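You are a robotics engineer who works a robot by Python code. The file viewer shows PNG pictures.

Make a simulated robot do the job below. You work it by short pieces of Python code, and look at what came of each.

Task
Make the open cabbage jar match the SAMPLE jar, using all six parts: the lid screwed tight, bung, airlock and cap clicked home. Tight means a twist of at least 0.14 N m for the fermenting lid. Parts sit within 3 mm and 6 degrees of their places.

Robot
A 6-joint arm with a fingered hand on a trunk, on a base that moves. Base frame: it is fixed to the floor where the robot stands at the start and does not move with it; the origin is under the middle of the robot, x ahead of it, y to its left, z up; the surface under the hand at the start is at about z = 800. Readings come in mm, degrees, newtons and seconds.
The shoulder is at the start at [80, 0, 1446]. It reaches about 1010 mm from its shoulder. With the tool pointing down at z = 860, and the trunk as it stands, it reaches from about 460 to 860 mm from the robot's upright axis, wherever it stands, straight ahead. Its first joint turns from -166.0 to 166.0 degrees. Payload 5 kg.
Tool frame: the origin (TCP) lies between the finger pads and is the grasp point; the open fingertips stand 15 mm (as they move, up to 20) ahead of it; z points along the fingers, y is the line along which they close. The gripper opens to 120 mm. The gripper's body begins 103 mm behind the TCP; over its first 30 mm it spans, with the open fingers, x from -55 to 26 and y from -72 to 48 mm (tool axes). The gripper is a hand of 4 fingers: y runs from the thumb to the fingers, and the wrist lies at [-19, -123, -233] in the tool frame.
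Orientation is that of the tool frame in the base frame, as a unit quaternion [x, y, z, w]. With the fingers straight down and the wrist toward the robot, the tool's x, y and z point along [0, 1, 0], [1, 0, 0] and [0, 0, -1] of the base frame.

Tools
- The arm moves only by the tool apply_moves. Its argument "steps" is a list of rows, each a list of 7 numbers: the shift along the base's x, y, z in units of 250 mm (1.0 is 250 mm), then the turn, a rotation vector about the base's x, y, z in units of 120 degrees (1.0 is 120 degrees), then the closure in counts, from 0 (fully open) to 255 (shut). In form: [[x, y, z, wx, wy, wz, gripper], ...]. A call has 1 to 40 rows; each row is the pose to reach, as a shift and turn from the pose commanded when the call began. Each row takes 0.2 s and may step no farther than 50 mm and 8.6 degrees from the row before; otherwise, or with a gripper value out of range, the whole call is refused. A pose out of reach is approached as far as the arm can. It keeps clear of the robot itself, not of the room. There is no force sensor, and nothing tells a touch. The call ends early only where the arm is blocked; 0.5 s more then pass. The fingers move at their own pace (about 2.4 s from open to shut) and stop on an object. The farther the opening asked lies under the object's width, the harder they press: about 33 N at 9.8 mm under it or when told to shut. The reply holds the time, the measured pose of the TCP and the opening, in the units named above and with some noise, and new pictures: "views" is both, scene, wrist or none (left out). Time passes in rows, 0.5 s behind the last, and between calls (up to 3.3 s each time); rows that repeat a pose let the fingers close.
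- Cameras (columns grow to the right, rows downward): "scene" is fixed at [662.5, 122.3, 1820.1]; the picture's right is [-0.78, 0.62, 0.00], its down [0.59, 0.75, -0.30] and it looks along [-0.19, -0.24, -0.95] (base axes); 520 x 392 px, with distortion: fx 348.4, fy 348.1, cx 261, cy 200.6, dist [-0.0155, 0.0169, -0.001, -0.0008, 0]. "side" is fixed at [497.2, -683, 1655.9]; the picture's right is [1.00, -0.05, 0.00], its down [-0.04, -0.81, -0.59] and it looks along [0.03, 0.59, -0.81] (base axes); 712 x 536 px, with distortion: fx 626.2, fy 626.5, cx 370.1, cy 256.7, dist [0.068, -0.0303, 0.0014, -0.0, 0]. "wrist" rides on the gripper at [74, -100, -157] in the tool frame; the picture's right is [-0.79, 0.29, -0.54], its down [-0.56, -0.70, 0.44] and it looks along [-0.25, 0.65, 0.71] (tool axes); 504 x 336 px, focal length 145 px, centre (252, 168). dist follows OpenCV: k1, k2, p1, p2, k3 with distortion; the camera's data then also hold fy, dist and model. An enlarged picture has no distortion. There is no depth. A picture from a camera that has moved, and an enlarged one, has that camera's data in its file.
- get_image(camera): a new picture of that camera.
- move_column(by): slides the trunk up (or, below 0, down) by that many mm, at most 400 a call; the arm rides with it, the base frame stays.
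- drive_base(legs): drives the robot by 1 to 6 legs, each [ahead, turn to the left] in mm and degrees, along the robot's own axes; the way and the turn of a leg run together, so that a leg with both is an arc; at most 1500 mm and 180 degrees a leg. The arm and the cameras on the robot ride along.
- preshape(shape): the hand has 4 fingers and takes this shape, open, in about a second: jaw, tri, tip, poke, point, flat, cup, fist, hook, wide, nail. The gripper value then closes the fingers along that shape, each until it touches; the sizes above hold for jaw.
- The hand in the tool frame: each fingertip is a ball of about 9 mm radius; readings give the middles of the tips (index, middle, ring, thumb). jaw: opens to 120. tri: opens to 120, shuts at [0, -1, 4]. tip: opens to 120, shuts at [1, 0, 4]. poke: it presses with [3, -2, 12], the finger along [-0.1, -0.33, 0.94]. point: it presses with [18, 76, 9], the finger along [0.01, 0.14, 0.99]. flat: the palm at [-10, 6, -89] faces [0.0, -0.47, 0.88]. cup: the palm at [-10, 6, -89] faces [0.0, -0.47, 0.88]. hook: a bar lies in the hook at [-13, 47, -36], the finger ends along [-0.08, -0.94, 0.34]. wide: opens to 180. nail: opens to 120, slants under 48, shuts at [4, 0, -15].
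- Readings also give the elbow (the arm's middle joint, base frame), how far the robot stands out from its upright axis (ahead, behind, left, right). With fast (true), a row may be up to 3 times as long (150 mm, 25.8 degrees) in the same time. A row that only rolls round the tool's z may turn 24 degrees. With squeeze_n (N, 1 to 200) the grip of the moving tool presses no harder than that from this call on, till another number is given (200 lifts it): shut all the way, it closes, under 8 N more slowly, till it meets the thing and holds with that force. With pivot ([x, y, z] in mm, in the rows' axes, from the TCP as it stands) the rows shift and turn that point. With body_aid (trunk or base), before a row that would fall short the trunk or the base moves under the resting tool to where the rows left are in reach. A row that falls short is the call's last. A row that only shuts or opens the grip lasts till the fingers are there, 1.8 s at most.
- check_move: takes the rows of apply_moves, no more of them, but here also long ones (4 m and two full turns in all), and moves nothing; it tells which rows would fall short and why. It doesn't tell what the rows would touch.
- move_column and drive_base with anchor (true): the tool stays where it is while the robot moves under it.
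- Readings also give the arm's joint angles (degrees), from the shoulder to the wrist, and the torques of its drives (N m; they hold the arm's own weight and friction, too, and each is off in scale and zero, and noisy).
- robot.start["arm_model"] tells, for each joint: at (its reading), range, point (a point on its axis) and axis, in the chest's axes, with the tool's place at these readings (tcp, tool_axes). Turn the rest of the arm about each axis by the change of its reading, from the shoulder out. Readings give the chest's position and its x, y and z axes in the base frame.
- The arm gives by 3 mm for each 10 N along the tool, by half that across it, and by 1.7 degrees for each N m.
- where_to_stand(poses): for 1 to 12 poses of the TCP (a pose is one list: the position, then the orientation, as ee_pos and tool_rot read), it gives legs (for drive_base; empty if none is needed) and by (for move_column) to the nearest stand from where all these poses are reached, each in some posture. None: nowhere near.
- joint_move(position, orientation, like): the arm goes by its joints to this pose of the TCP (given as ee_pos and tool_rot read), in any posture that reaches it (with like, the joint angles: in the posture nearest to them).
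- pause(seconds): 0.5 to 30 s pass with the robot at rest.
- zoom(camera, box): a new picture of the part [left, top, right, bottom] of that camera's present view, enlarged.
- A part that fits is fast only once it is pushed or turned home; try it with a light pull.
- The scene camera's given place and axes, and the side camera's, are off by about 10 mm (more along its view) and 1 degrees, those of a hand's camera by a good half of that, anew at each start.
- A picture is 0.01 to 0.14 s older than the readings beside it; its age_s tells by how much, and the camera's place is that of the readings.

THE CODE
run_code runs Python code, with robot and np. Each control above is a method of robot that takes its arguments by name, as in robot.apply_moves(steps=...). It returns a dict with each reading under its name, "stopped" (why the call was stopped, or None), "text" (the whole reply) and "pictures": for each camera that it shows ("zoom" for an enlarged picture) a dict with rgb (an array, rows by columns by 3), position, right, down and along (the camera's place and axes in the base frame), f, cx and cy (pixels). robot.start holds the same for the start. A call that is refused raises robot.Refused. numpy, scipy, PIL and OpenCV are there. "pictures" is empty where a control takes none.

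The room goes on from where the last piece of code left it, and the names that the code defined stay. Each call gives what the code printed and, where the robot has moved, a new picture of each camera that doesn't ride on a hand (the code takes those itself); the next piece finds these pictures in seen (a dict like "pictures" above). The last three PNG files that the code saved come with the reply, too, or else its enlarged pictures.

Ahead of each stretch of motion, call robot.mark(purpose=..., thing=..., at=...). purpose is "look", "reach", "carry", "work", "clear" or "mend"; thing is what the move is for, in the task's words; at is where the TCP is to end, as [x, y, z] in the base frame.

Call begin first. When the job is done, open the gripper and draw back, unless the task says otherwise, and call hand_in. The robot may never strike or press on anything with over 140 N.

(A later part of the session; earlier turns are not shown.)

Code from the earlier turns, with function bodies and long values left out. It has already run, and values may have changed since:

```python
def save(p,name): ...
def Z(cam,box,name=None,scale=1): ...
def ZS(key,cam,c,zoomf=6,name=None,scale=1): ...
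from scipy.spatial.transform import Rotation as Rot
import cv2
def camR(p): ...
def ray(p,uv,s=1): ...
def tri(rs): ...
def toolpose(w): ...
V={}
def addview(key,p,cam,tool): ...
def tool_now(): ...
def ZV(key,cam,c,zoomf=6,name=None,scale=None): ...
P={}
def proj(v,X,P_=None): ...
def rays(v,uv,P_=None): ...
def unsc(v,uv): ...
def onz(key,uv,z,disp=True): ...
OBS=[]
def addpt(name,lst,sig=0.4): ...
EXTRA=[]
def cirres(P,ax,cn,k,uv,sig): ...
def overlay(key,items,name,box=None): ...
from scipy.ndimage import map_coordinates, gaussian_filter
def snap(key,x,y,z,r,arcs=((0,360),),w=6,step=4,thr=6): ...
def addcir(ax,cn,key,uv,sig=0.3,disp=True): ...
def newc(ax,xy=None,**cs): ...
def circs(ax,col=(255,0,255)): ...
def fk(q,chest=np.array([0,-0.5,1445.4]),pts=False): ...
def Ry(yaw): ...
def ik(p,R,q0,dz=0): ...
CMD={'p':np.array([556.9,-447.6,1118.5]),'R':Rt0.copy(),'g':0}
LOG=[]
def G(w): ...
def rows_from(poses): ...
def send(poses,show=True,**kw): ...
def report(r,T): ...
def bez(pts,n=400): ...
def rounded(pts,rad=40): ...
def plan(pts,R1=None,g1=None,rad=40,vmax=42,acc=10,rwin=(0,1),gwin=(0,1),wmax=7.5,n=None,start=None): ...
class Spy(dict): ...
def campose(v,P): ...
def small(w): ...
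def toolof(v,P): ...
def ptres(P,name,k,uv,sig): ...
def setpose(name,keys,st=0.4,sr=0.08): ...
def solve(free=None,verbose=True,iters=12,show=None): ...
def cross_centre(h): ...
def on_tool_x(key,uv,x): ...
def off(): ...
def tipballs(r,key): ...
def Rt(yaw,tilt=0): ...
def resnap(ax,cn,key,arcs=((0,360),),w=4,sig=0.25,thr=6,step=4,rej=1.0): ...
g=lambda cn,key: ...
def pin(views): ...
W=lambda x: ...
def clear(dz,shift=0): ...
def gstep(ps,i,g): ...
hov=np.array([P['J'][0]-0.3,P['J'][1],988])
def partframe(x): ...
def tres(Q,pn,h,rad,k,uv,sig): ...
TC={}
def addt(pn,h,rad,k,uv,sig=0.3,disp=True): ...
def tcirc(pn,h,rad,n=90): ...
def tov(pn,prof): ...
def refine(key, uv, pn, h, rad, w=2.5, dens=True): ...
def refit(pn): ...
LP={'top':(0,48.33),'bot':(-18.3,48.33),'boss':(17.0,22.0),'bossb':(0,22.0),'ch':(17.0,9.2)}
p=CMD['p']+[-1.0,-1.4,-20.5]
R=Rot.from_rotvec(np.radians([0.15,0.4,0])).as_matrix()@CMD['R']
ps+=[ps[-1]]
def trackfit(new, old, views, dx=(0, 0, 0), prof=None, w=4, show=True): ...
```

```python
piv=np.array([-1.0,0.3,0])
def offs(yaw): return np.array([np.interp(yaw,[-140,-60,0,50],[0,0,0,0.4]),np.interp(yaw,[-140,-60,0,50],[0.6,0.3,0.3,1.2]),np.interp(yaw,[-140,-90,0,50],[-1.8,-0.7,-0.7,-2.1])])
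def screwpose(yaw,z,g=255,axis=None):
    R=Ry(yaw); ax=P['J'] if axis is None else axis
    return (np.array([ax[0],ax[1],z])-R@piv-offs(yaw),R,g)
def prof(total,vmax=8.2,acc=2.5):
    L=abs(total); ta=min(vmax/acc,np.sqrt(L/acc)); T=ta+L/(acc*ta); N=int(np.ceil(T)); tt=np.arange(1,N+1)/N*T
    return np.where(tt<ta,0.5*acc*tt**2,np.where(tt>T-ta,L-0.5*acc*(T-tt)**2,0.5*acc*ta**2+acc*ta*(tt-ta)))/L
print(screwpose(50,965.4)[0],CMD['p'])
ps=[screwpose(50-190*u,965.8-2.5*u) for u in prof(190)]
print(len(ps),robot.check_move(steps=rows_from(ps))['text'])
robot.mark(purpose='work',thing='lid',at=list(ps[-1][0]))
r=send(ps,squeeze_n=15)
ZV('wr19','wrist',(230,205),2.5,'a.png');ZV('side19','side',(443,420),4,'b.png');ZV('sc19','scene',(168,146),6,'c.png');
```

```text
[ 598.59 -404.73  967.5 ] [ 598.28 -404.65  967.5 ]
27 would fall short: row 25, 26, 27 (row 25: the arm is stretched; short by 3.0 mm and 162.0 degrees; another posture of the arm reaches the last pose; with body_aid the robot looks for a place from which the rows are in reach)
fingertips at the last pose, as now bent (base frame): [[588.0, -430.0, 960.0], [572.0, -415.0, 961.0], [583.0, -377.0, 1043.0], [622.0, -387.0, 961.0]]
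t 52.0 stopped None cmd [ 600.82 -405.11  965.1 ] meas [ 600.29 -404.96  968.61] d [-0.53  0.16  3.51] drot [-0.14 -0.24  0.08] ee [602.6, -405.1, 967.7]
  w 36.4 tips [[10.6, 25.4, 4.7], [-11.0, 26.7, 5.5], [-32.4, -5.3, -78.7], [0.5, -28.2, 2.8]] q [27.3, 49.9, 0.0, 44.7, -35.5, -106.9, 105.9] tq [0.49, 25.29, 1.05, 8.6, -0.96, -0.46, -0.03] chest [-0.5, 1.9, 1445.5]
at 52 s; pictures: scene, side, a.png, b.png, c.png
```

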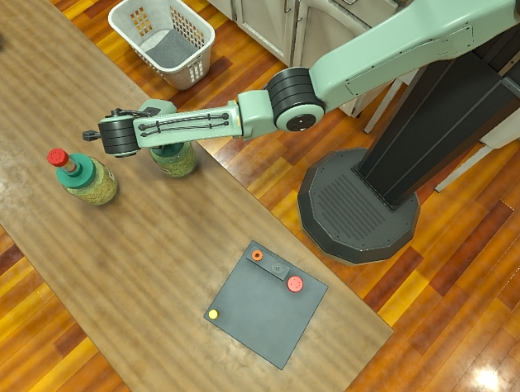

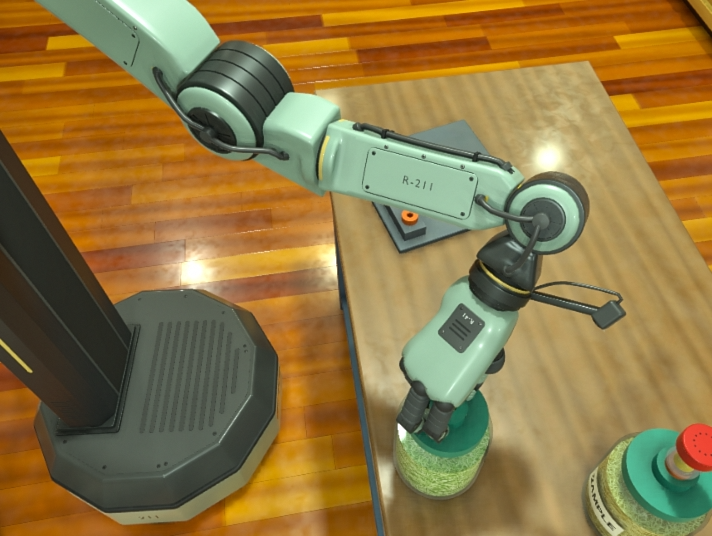

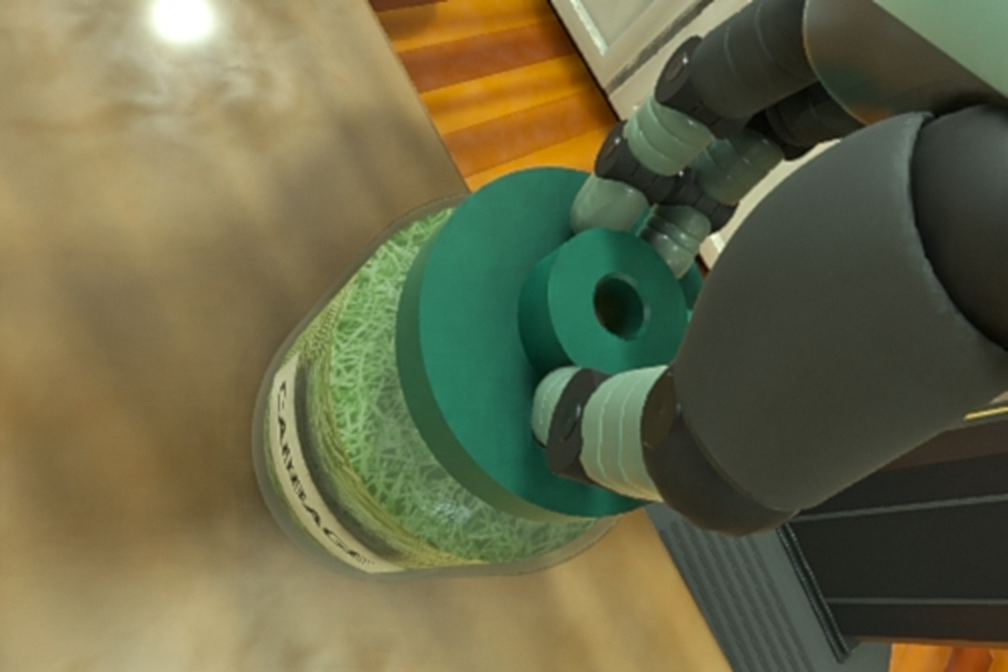

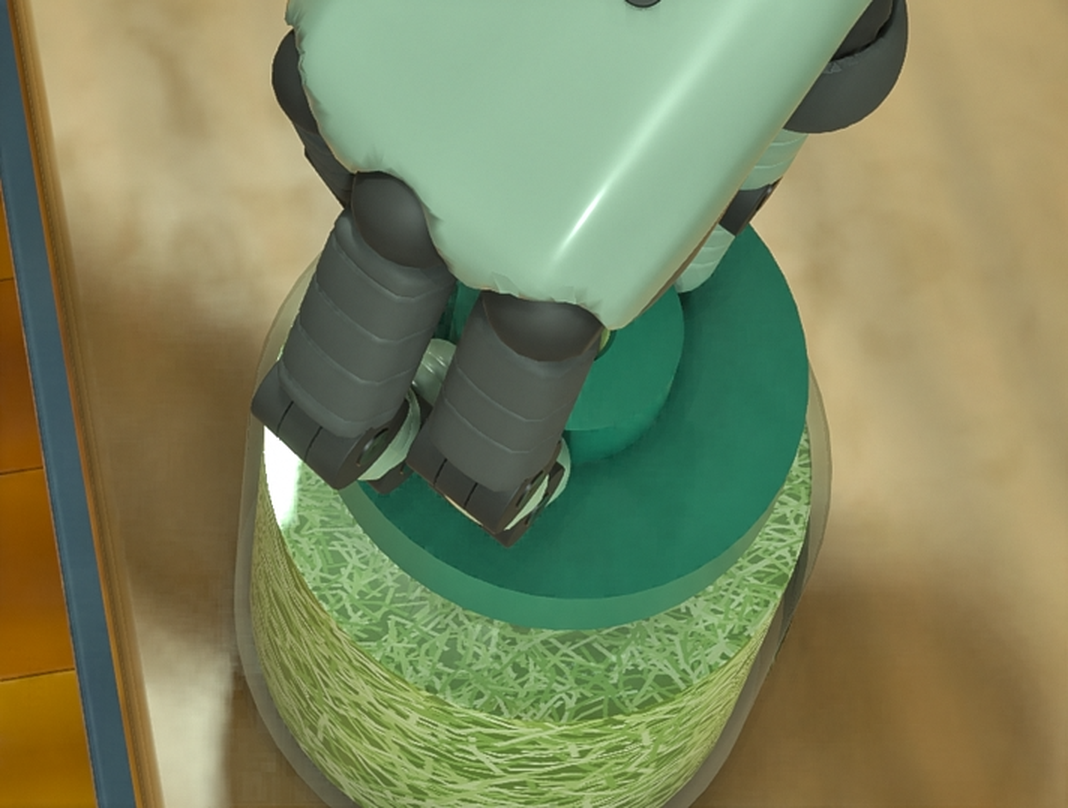

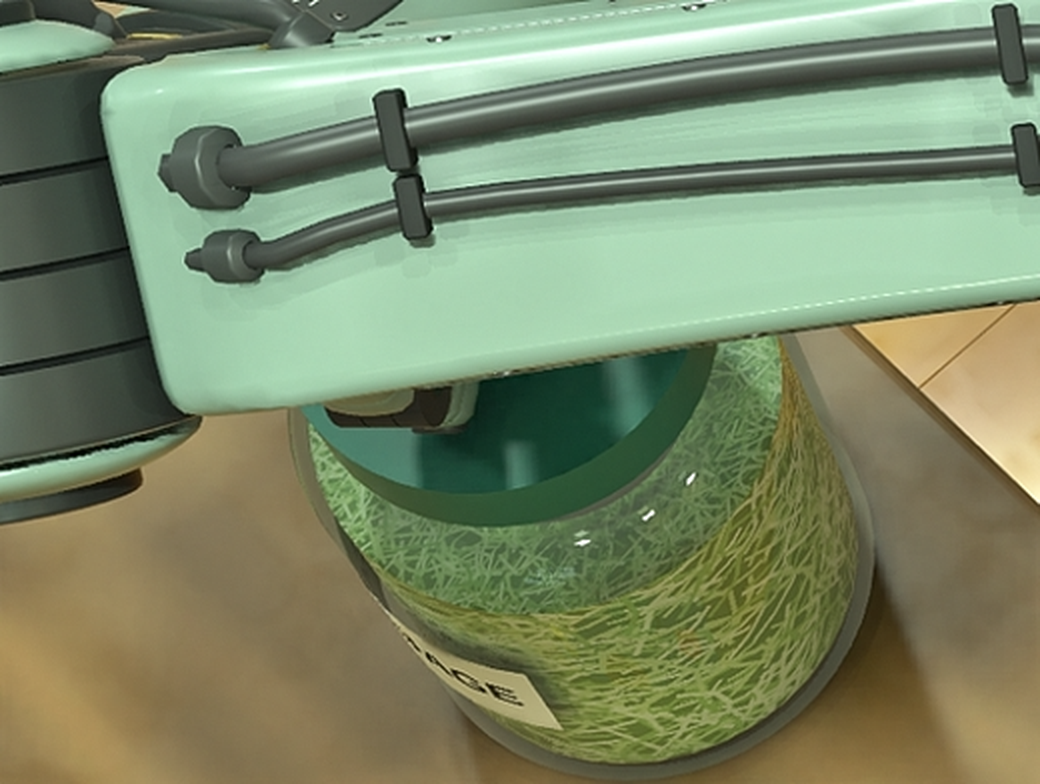

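```python
def rows_from(poses):
    out=[];prev=np.zeros(3)
    for p,R,g in poses:
        rv=np.degrees(Rot.from_matrix(R@CMD['R'].T).as_rotvec()); n=np.linalg.norm(rv)
        if n>90:
            alt=rv-rv/n*360
            if np.linalg.norm(alt-prev)<np.linalg.norm(rv-prev): rv=alt
        prev=rv; out.append([*((np.array(p)-CMD['p'])/250),*(rv/120),float(g)])
    return out
P['Lid19']=np.array([600,-404,952.5,0,0.])
addt('Lid19',*LP['top'],'side19',[(808,380),(780,270),(770,490),(690,573),(570,599),(450,573),(385,523)])
addt('Lid19',*LP['bot'],'side19',[(580,629),(690,598),(450,603),(380,549)])
addt('Lid19',*LP['boss'],'side19',[(684,335),(660,400),(600,430)])
addt('Lid19',*LP['top'],'sc19',[(470,493),(560,479),(640,427),(380,474)])
addt('Lid19',*LP['bot'],'sc19',[(490,527),(600,501),(680,435),(400,510)])
solve(free={'Lid19'},verbose=False);refit('Lid19');solve(free={'Lid19'})
print(P['S.top'],P['J.cab'])
addpt('lab0',[('sc_jar',(513,657))]); P['lab0']=onz('sc_jar',(513,657),840)
def labang(key,uv):
    o,d=rays(V[key],unsc(V[key],uv)); d=d[0]; c=P['J']; R_=59.3
    e=o[:2]-c; a=d[:2]@d[:2]; b=2*e@d[:2]; cc=e@e-R_**2; s=(-b-np.sqrt(b*b-4*a*cc))/2/a; X=o+s*d
    return np.degrees(np.arctan2(X[1]-c[1],X[0]-c[0])),X[2]
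OBS[:]=[o for o in OBS if o[0]!='lab0']; del P['lab0']
print(labang('sc_jar',(513,657)),labang('sc_jar',(481,602)),labang('sc19',(561,729)),labang('sc19',(528,674)))
for k,n in (('side19','b.png'),('sc19','c.png')): overlay(k,tov('Lid19',LP.values())+[('cir',[*P['J'],*P['J.cab']])],n)
```

```text
cost 23.0 its 5 worst [(5.1, ('ex', 25)), (2.5, ('ex', 29)), (2.5, ('ex', 28)), (2.5, ('ex', 27)), (1.4, ('ex', 26))]
cost 2.6 its 3 worst [(1.3, ('ex', 28)), (1.3, ('ex', 29)), (1.0, ('ex', 26)), (0.8, ('ex', 25)), (0.7, ('ex', 27))]
Lid19 [ 600.05 -403.96  952.31   -0.14   -0.06] +- [0.1  0.11 0.17 0.37 0.48]
[947.96  48.3 ] [903.24  56.38]
(np.float64(42.77642534953773), np.float64(837.299397316379)) (np.float64(44.4061373126268), np.float64(873.1132010138058)) (np.float64(42.62314504792878), np.float64(836.8397588184969)) (np.float64(44.00575081623571), np.float64(872.6601192634588))
at 52 s; pictures: b.png, c.png
```

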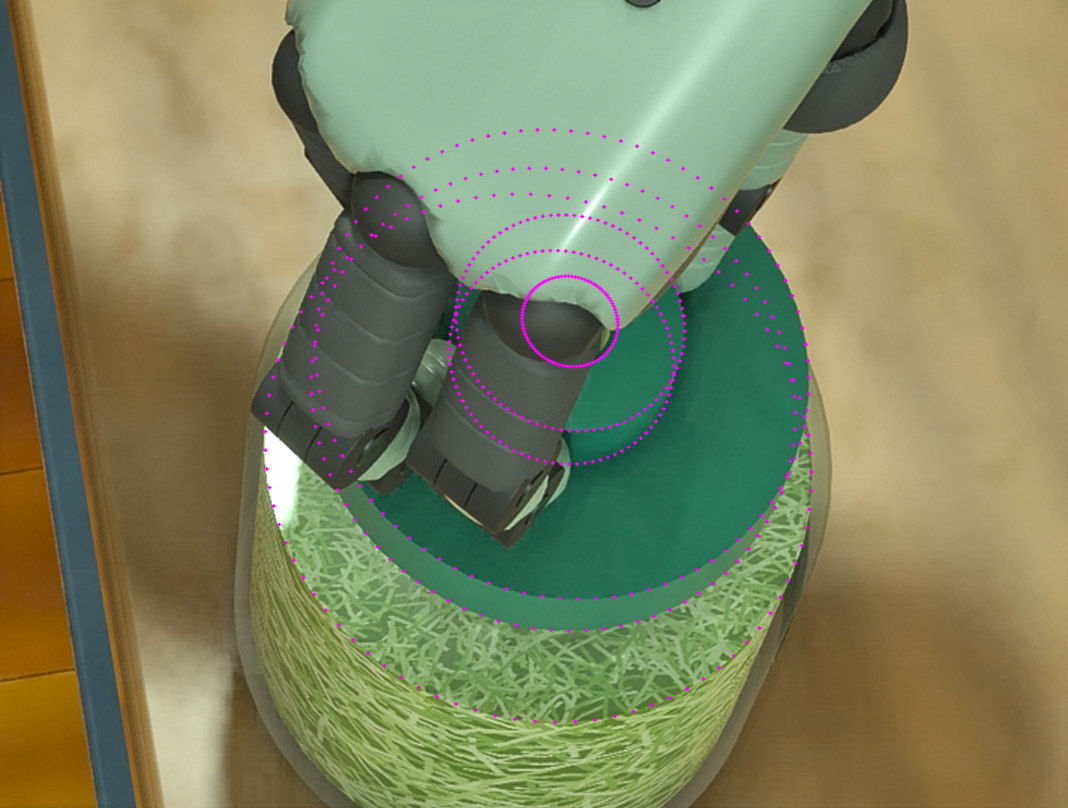

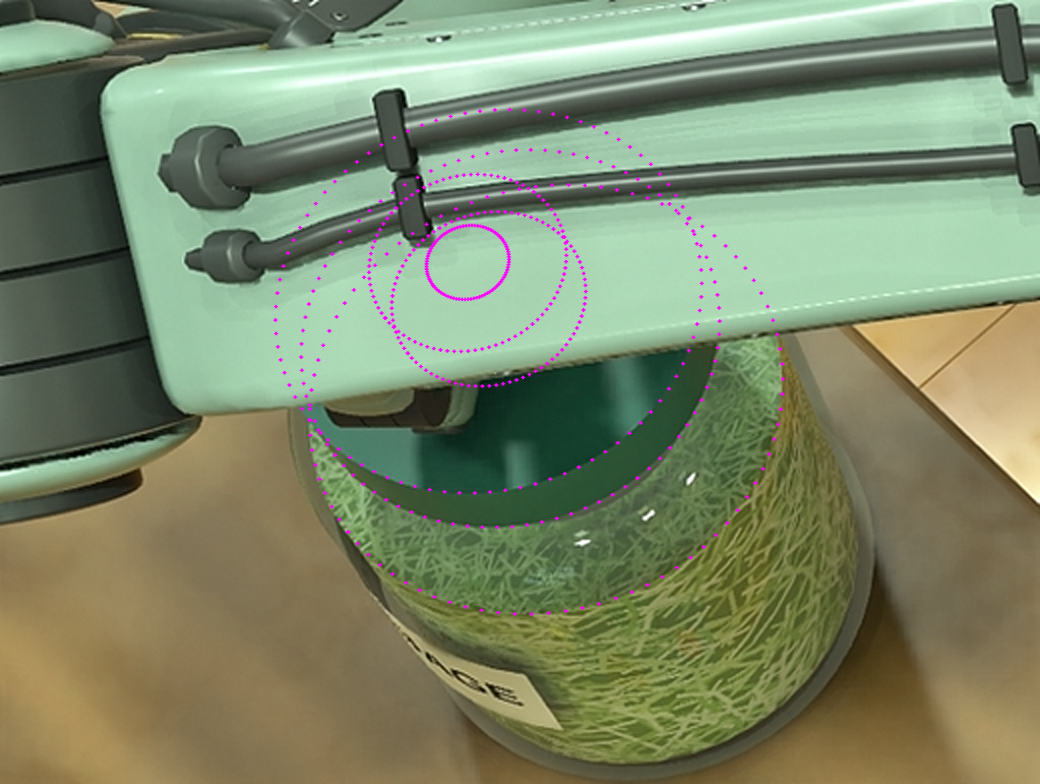

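```python
def rewind(yaw0,yaw1,ztop,sq=15):
    c=np.array([P['J'][0],P['J'][1]-0.7,ztop+20.5])
    ps=[(CMD['p']+[0,0,3.5],CMD['R'],255),(CMD['p']+[0,0,3.5],CMD['R'],G(57)),(c,Ry(yaw0),G(57))]
    ps+=[(c,Ry(yaw0+(yaw1-yaw0)*u),G(57)) for u in prof(yaw1-yaw0,16,4)]
    g=screwpose(yaw1,ztop+15.8,G(57)); ps+=[g,g,(g[0],g[1],255)]
    chk=robot.check_move(steps=rows_from(ps))['text'];print(len(ps),chk)
    return ps
ps=rewind(-140,50,952.3)
```

```text
22 every row is in reach
fingertips at the last pose, as now bent (base frame): [[606.0, -379.0, 966.0], [624.0, -391.0, 966.0], [621.0, -430.0, 1048.0], [581.0, -426.0, 967.0]]
at 52 s; pictures: scene, side
```

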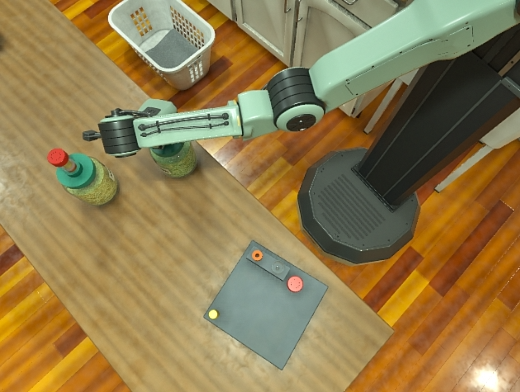

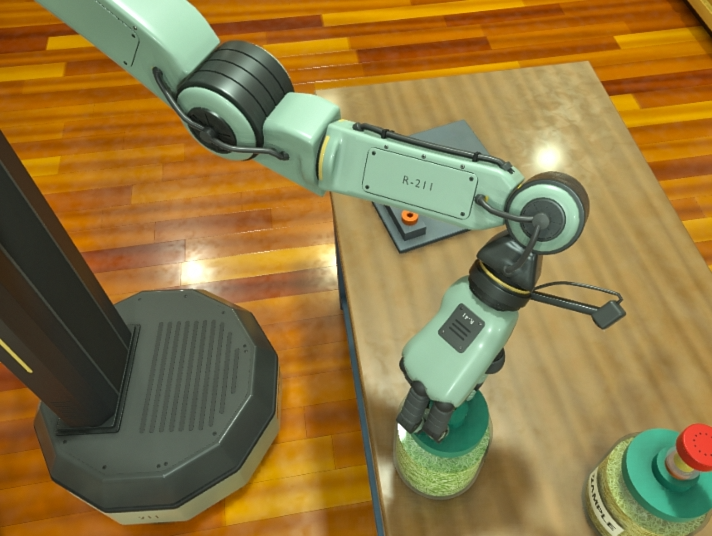

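```python
def rewind(yaw0,yaw1,ztop):
    c=np.array([P['J'][0],P['J'][1]-0.7,ztop+23])
    ps=[(CMD['p']+[0,0,3.5],CMD['R'],255),(CMD['p']+[0,0,3.5],CMD['R'],G(58)),(c,Ry(yaw0),G(58))]
    ps+=[(c,Ry(yaw0+(yaw1-yaw0)*u),G(58)) for u in prof(yaw1-yaw0,13,3.5)]
    g=screwpose(yaw1,ztop+15.8,G(58)); ps+=[g,g,(g[0],g[1],255)]
    return ps
ps=rewind(-140,50,952.3)
robot.mark(purpose='reach',thing='lid',at=list(ps[-1][0]))
r=send(ps)
ZV('wr20','wrist',(230,205),2.5,'a.png');ZV('side20','side',(443,420),4);ZV('sc20','scene',(165,138),6)
trackfit('Lid20','Lid17',[('side20','side17'),('sc20','sc17')],dx=(-0.9,-1.4,952.3-970))
overlay('wr20',tov('Lid20',LP.values())+tipballs(r,'wr20'),'a.png');overlay('sc20',tov('Lid20',LP.values())+[('cir',[*P['J'],*P['J.cab']])],'c.png')
```

```text
t 59.7 stopped None cmd [ 598.59 -404.73  970.2 ] meas [ 598.52 -405.96  969.72] d [-0.07 -1.23 -0.48] drot [-0.17 -0.1   0.03] ee [598.9, -405.3, 970.1]
  w 37.6 tips [[11.0, 27.2, 3.3], [-10.8, 27.4, 5.2], [-33.4, -8.5, -73.1], [0.5, -28.2, 2.8]] q [48.4, 51.3, 0.0, 42.0, 37.0, -97.5, -94.8] tq [0.59, 29.79, 1.33, 10.46, 1.19, -0.37, 0.02] chest [1.2, 0.0, 1445.9]
cost 119.3 its 3 worst [(11.6, ('ex', 30)), (8.2, ('ex', 34)), (5.4, ('ex', 31)), (2.8, ('ex', 33)), (0.8, ('ex', 32))]
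cost 13.6 its 3 worst [(4.0, ('ex', 34)), (3.1, ('ex', 30)), (0.8, ('ex', 31)), (0.6, ('ex', 33)), (0.5, ('ex', 32))]
cost 2.3 its 2 worst [(1.6, ('ex', 34)), (1.0, ('ex', 31)), (0.7, ('ex', 30)), (0.6, ('ex', 33)), (0.5, ('ex', 32))]
Lid20 [ 600.14 -403.96  952.42   -0.07    0.56] +- [0.11 0.09 0.21 0.37 0.41]
at 60 s; pictures: scene, side, a.png, c.png
```

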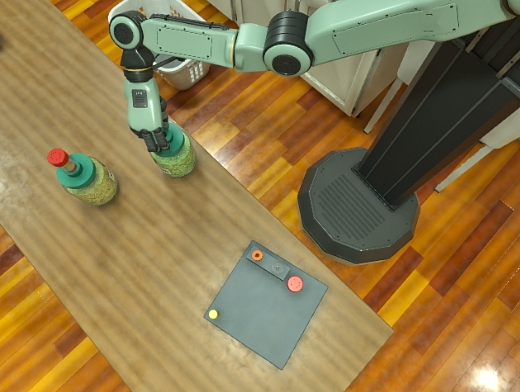

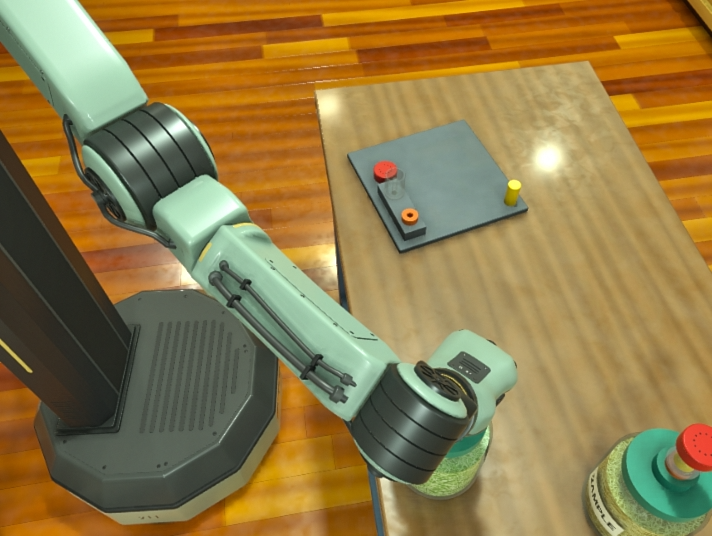

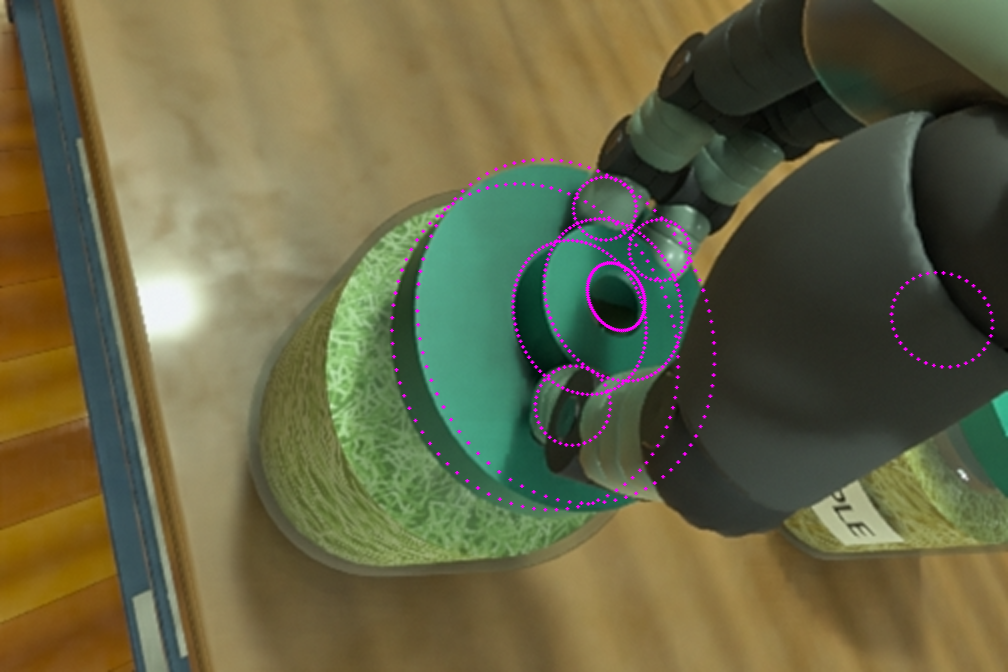

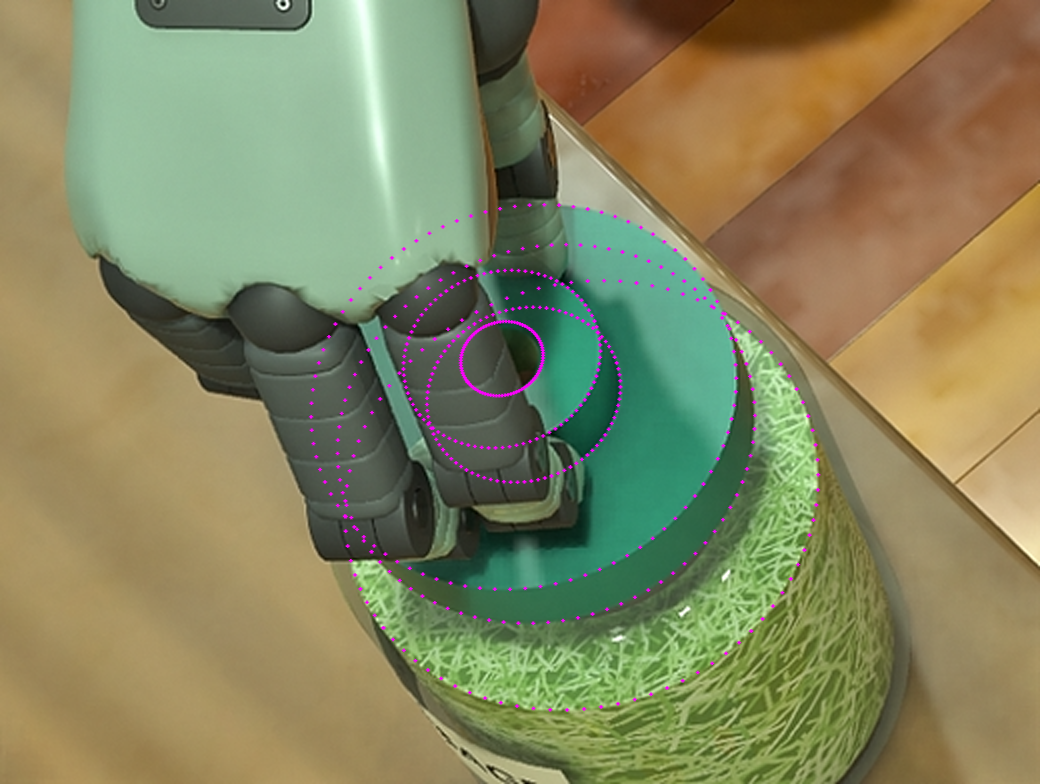

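```python
def unwrap(key,th,zz,R_=59.3,c=None):
    c=P['J'] if c is None else c
    T,Zz=np.meshgrid(np.radians(th),zz); X=np.stack([c[0]+R_*np.cos(T),c[1]+R_*np.sin(T),Zz],-1).reshape(-1,3)
    uv=proj(V[key],X); g=np.asarray(V[key]['rgb']).astype(np.float32).mean(2)
    return map_coordinates(g,[uv[:,1],uv[:,0]],order=1).reshape(T.shape).astype(np.float32)
def labrot(key):
    zz=np.arange(832,878,0.5); a=unwrap('sc_jar',np.arange(25,52,0.25),zz); b=unwrap(key,np.arange(-5,62,0.25),zz)
    m=cv2.matchTemplate(b,a,cv2.TM_CCOEFF_NORMED)[0]; i=np.argmax(m); return -5+i*0.25-25,float(m[i])
def twist(y0,y1,z0,z1,vmax=8.2,ramp=False,**kw):
    us=prof(y1-y0,vmax); ps=[]
    for i,u in enumerate(us):
        z=z0+(z1-z0)*u+(max(0,4.0-1.5*i) if ramp else 0)
        ps.append(screwpose(y0+(y1-y0)*u,z))
    robot.mark(purpose='work',thing='lid',at=list(ps[-1][0]))
    r=send(ps,**kw); k='scL%d'%len(LOG); ZV(k,'scene',(168,148),6,'c.png'); print('label',labrot(k)); return r
print(labrot('sc19'))
r=twist(50,-50,964.2,963.1,ramp=True)
ZV('side21','side',(443,420),4,'b.png');ZV('wr21','wrist',(230,205),2.5,'a.png');
```

```text
(np.float64(-0.25), 0.9329272508621216)
t 63.2 stopped None cmd [ 600.52 -403.37  963.8 ] meas [ 601.02 -403.37  967.42] d [0.5  0.   3.62] drot [ 0.1  -0.21  0.26] ee [600.7, -403.3, 967.4]
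  w 37.6 tips [[12.6, 26.3, 4.7], [-11.2, 26.4, 4.1], [-33.6, -4.8, -77.4], [0.5, -28.2, 2.8]] q [37.1, 25.3, 0.0, 89.3, -7.7, -78.2, 11.9] tq [0.17, 19.37, 1.66, 9.52, -0.48, 0.91, -0.01] chest [-1.4, -0.4, 1445.1]
label (np.float64(-0.25), 0.9425729513168335)
at 63 s; pictures: scene, side, c.png, b.png, a.png
```

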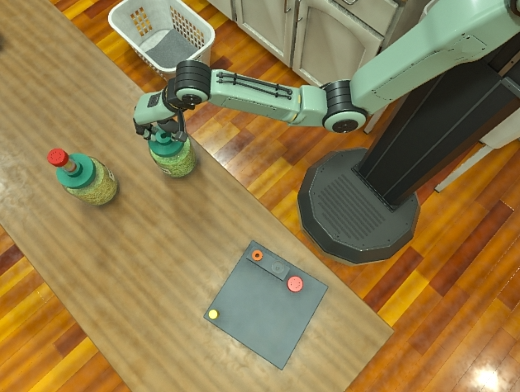

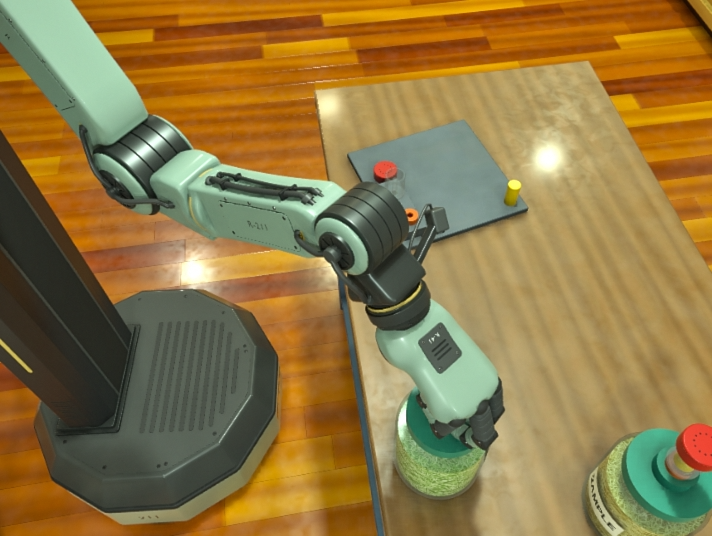

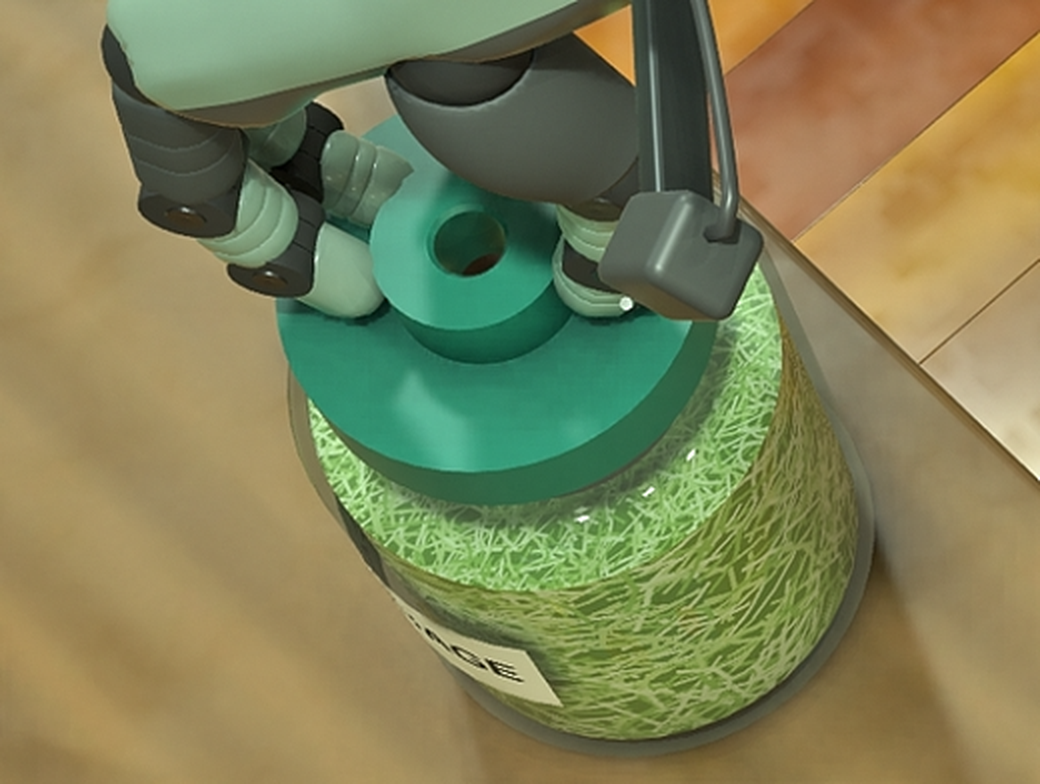

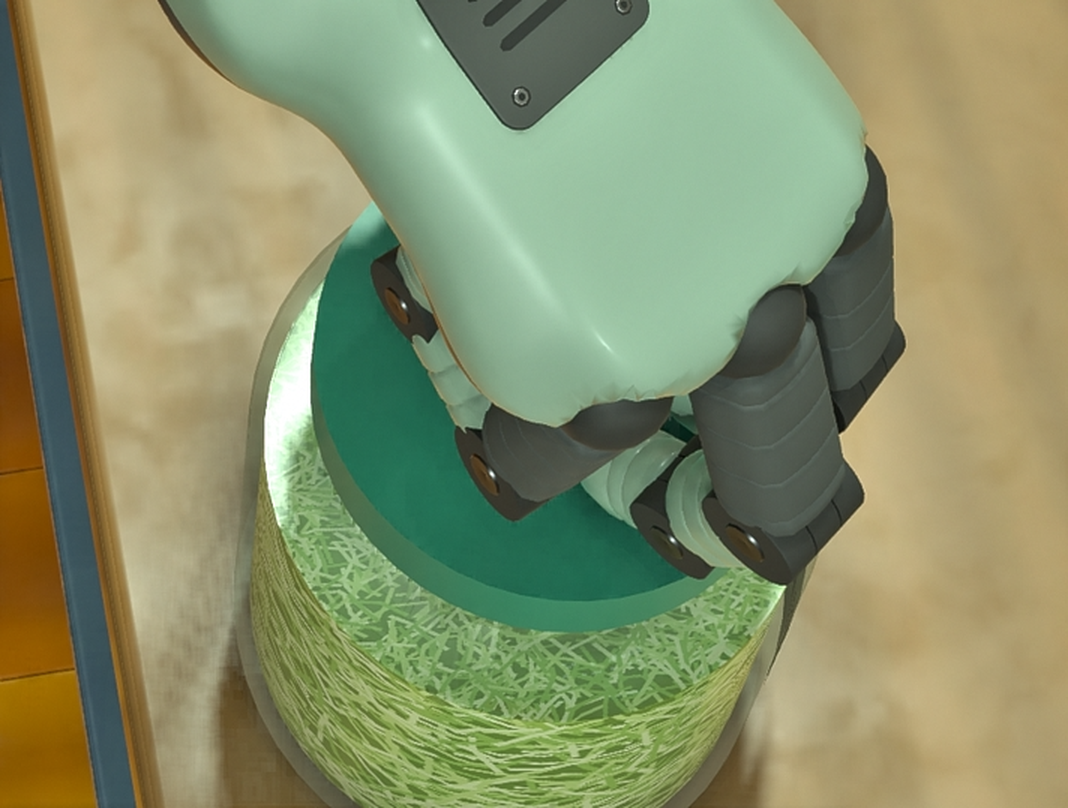

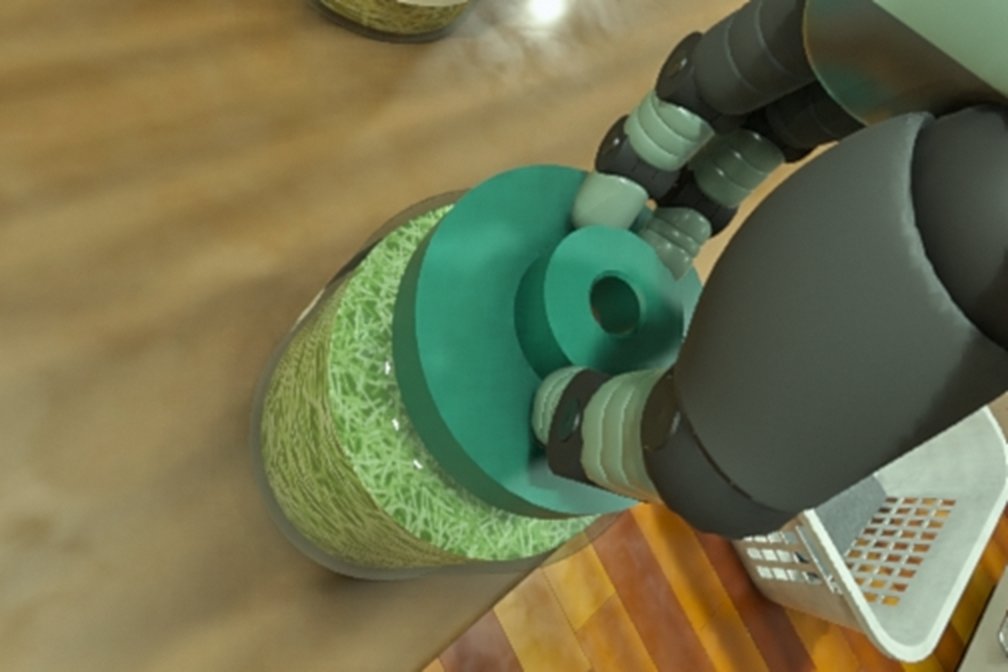

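```python
kL='scL%d'%len(LOG)
P['Lid21']=np.array([600,-404,951.2,0,0.])
addt('Lid21',*LP['top'],'side21',[(311,380),(330,280),(340,475),(420,560),(560,601),(660,589)])
addt('Lid21',*LP['bot'],'side21',[(580,631),(680,606),(450,604),(370,541)])
addt('Lid21',*LP['top'],kL,[(277,320),(320,410),(450,470),(560,457),(650,395),(380,125)])
addt('Lid21',*LP['bot'],kL,[(490,505),(600,480),(690,400),(400,488)])
addt('Lid21',*LP['boss'],kL,[(370,250),(400,310),(460,330),(530,300)])
solve(free={'Lid21'},verbose=False);refit('Lid21');solve(free={'Lid21'})
ZV('sc_s2','scene',(86,180),6,'a.png');ZV('side_s2','side',(650,490),4.5,'b.png')
newc('S',cbot=[806.8,56.1],jbot=[800,58.8])
addcir('S','S.cbot','sc_samp',[(932,490),(905,610),(820,697),(690,729),(600,710)],0.4)
addcir('S','S.jbot','sc_samp',[(950,495),(920,625),(830,712),(690,747),(590,724)],0.5)
addcir('S','S.cbot','side_samp',[(215,560),(235,660),(290,750)],0.5)
EXTRA.append(lambda Q: np.array([Q['S.cbot'][1]-Q['J.cbot'][1],Q['S.jbot'][1]-Q['J.bot'][1],Q['S.jbot'][0]-Q['J.bot'][0],Q['S.cbot'][0]-Q['J.cbot'][0]])/0.2)
solve(verbose=False)
for cn,key,arcs in (('S.top','sc_samp',((-20,200),)),('S.top','side_samp',((100,300),)),('S.bot','sc_samp',((50,160),)),('S.bot','side_samp',((160,260),)),('S.cab','sc_samp',((50,170),)),('S.cab','side_samp',((150,260),))):
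    uv=resnap('S',cn,key,arcs,w=3); print(cn,key,len(uv))
solve(show=['S','J','Lid','cam','slab','scap'])
overlay('sc_samp',circs('S'),'a.png');overlay('side_samp',circs('S'),'b.png')
```

```text
cost 44.9 its 5 worst [(7.9, ('ex', 35)), (3.8, ('ex', 39)), (2.3, ('ex', 37)), (2.3, ('ex', 36)), (1.6, ('ex', 38))]
cost 11.9 its 3 worst [(3.8, ('ex', 38)), (1.7, ('ex', 37)), (1.6, ('ex', 35)), (1.5, ('ex', 39)), (1.4, ('ex', 36))]
Lid21 [ 600.14 -404.03  951.14   -0.2    -0.13] +- [0.1  0.09 0.17 0.31 0.47]
cost 206.5 its 11 worst [(5.1, ('ex', 3)), (4.3, ('cir', 'S.cbot', 'sc_samp')), (4.2, ('cir', 'J.cab', 'side_jar')), (4.0, ('cir', 'L.top', 'side_lid')), (3.9, ('cir', 'S.top', 'side_samp')), (3.9, ('pt', 'r2', 'wr4'))]
S.top sc_samp 55
S.top side_samp 50
S.bot sc_samp 28
S.bot side_samp 24
S.cab sc_samp 24
S.cab side_samp 23
cost 202.5 its 4 worst [(5.0, ('ex', 3)), (4.4, ('cir', 'S.cbot', 'sc_samp')), (4.3, ('cir', 'J.cab', 'side_jar')), (4.1, ('cir', 'L.top', 'side_lid')), (3.8, ('pt', 'r2', 'wr4')), (3.7, ('cir', 'J.cbot', 'sc_jar'))]
cam_scene [-5.94  2.79 24.78 -0.11 -0.89  0.2 ] +- [1.33 1.32 1.29 0.07 0.07 0.09]
cam_side [-0.69  0.22 -5.83 -0.18 -0.25 -0.3 ] +- [1.04 1.14 1.11 0.05 0.07 0.09]
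cam_wrist [ 0.61  0.08  6.   -0.24  0.42 -0.16] +- [0.71 0.78 0.96 0.11 0.1  0.1 ]
scap [ 839.97 -480.23 1035.27] +- [0.73 0.73 1.14]
slab [ 788.07 -450.58  839.28] +- [1.02 1.   1.81]
slab2 [ 788.15 -449.78  875.15] +- [1.03 0.91 1.72]
J [ 600.07 -403.89] +- [0.65 0.63]
J.cab [903.3   56.32] +- [1.06 0.07]
J.cbot [804.19  55.32] +- [1.36 0.24]
J.bot [799.17  58.5 ] +- [1.5  0.32]
J.rimi [941.76  37.7 ] +- [1.67 0.36]
J.rimo [941.82  44.17] +- [1.82 0.84]
S [ 839.96 -480.22] +- [0.71 0.72]
S.top [948.81  48.44] +- [1.1 0.1]
S.bot [930.81  48.39] +- [1.15 0.2 ]
S.boss [966.32  22.05] +- [1.14 0.15]
S.bossb [948.84  21.87] +- [1.11 0.16]
S.cab [903.43  56.38] +- [1.16 0.18]
S.bung [966.28  14.14] +- [1.14 0.18]
S.capb [1016.68   21.14] +- [1.21 0.26]
S.air [977.66  17.28] +- [1.22 0.21]
S.fl [982.37  10.98] +- [1.25 0.25]
J.neck [927.81  37.7 ] +- [1.69 0.4 ]
Lid17 [ 600.96 -402.43  970.09   -0.38   -0.79] +- [0.64 0.62 1.06 0.29 0.31]
Lid18 [ 600.14 -403.88  954.44    0.08    0.35] +- [0.65 0.63 1.07 0.37 0.4 ]
Lid19 [ 600.13 -403.87  952.5    -0.13   -0.04] +- [0.65 0.63 1.06 0.38 0.49]
Lid20 [ 600.19 -403.88  952.53   -0.12    0.4 ] +- [0.65 0.63 1.07 0.38 0.41]
Lid21 [ 600.2  -403.89  951.29   -0.16   -0.2 ] +- [0.65 0.63 1.06 0.32 0.47]
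S.cbot [804.16  55.17] +- [1.36 0.28]
S.jbot [799.17  58.47] +- [1.5  0.35]
at 63 s; pictures: a.png, b.png
```

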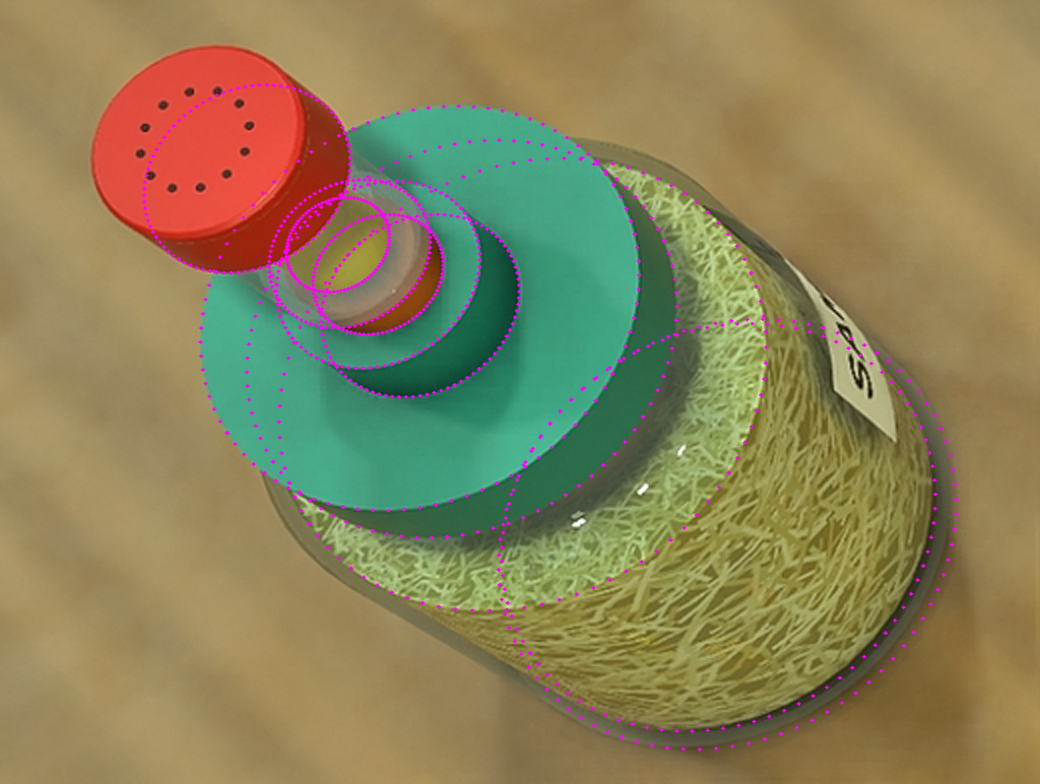

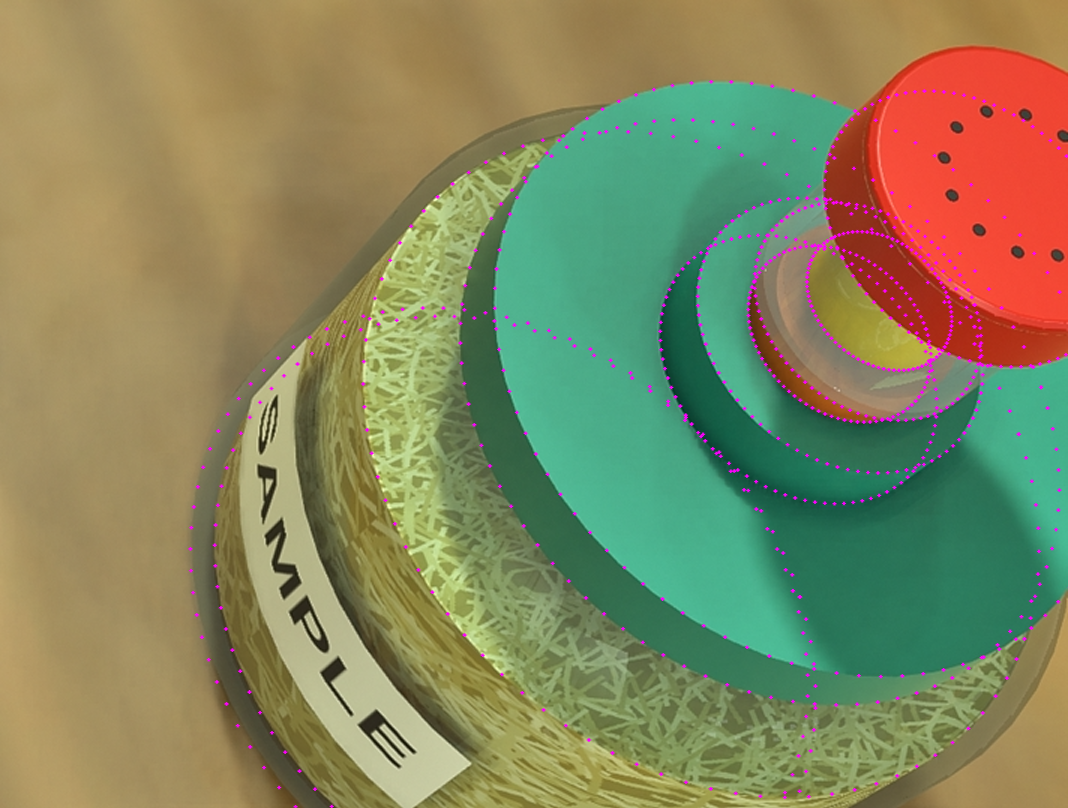

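```python
r=twist(-50,-140,963.1,962.1)
ZV('side22','side',(443,420),4,'b.png');ZV('sc22','scene',(168,146),6)
trackfit('Lid22','Lid19',[('side22','side19'),('sc22','sc19')],dx=(0,0,-2.1),w=2.5)
```

```text
t 66.5 stopped None cmd [ 600.94 -405.06  963.9 ] meas [ 601.11 -404.83  967.4 ] d [0.17 0.23 3.5 ] drot [-0.17 -0.06  0.17] ee [602.2, -403.7, 966.1]
  w 37.6 tips [[12.6, 26.3, 4.7], [-11.4, 26.6, 4.3], [-33.6, -4.8, -77.4], [-1.5, -27.9, 2.7]] q [27.2, 49.9, 0.0, 44.2, -35.6, -106.7, 106.0] tq [2.16, 25.96, 1.55, 8.51, -1.36, 0.0, 0.11] chest [-0.6, 1.0, 1445.6]
label (np.float64(-0.25), 0.9307929277420044)
cost 6.2 its 3 worst [(2.7, ('ex', 42)), (1.8, ('ex', 41)), (1.0, ('ex', 45)), (0.8, ('ex', 44)), (0.6, ('ex', 43))]
cost 2.3 its 3 worst [(1.4, ('ex', 42)), (1.1, ('ex', 45)), (0.8, ('ex', 44)), (0.6, ('ex', 43)), (0.5, ('ex', 41))]
cost 2.2 its 2 worst [(1.4, ('ex', 42)), (1.1, ('ex', 45)), (0.8, ('ex', 44)), (0.6, ('ex', 43)), (0.5, ('ex', 41))]
Lid22 [ 600.19 -403.94  950.32   -0.2    -0.28] +- [0.1  0.11 0.18 0.4  0.48]
at 66 s; pictures: scene, side, c.png, b.png
```

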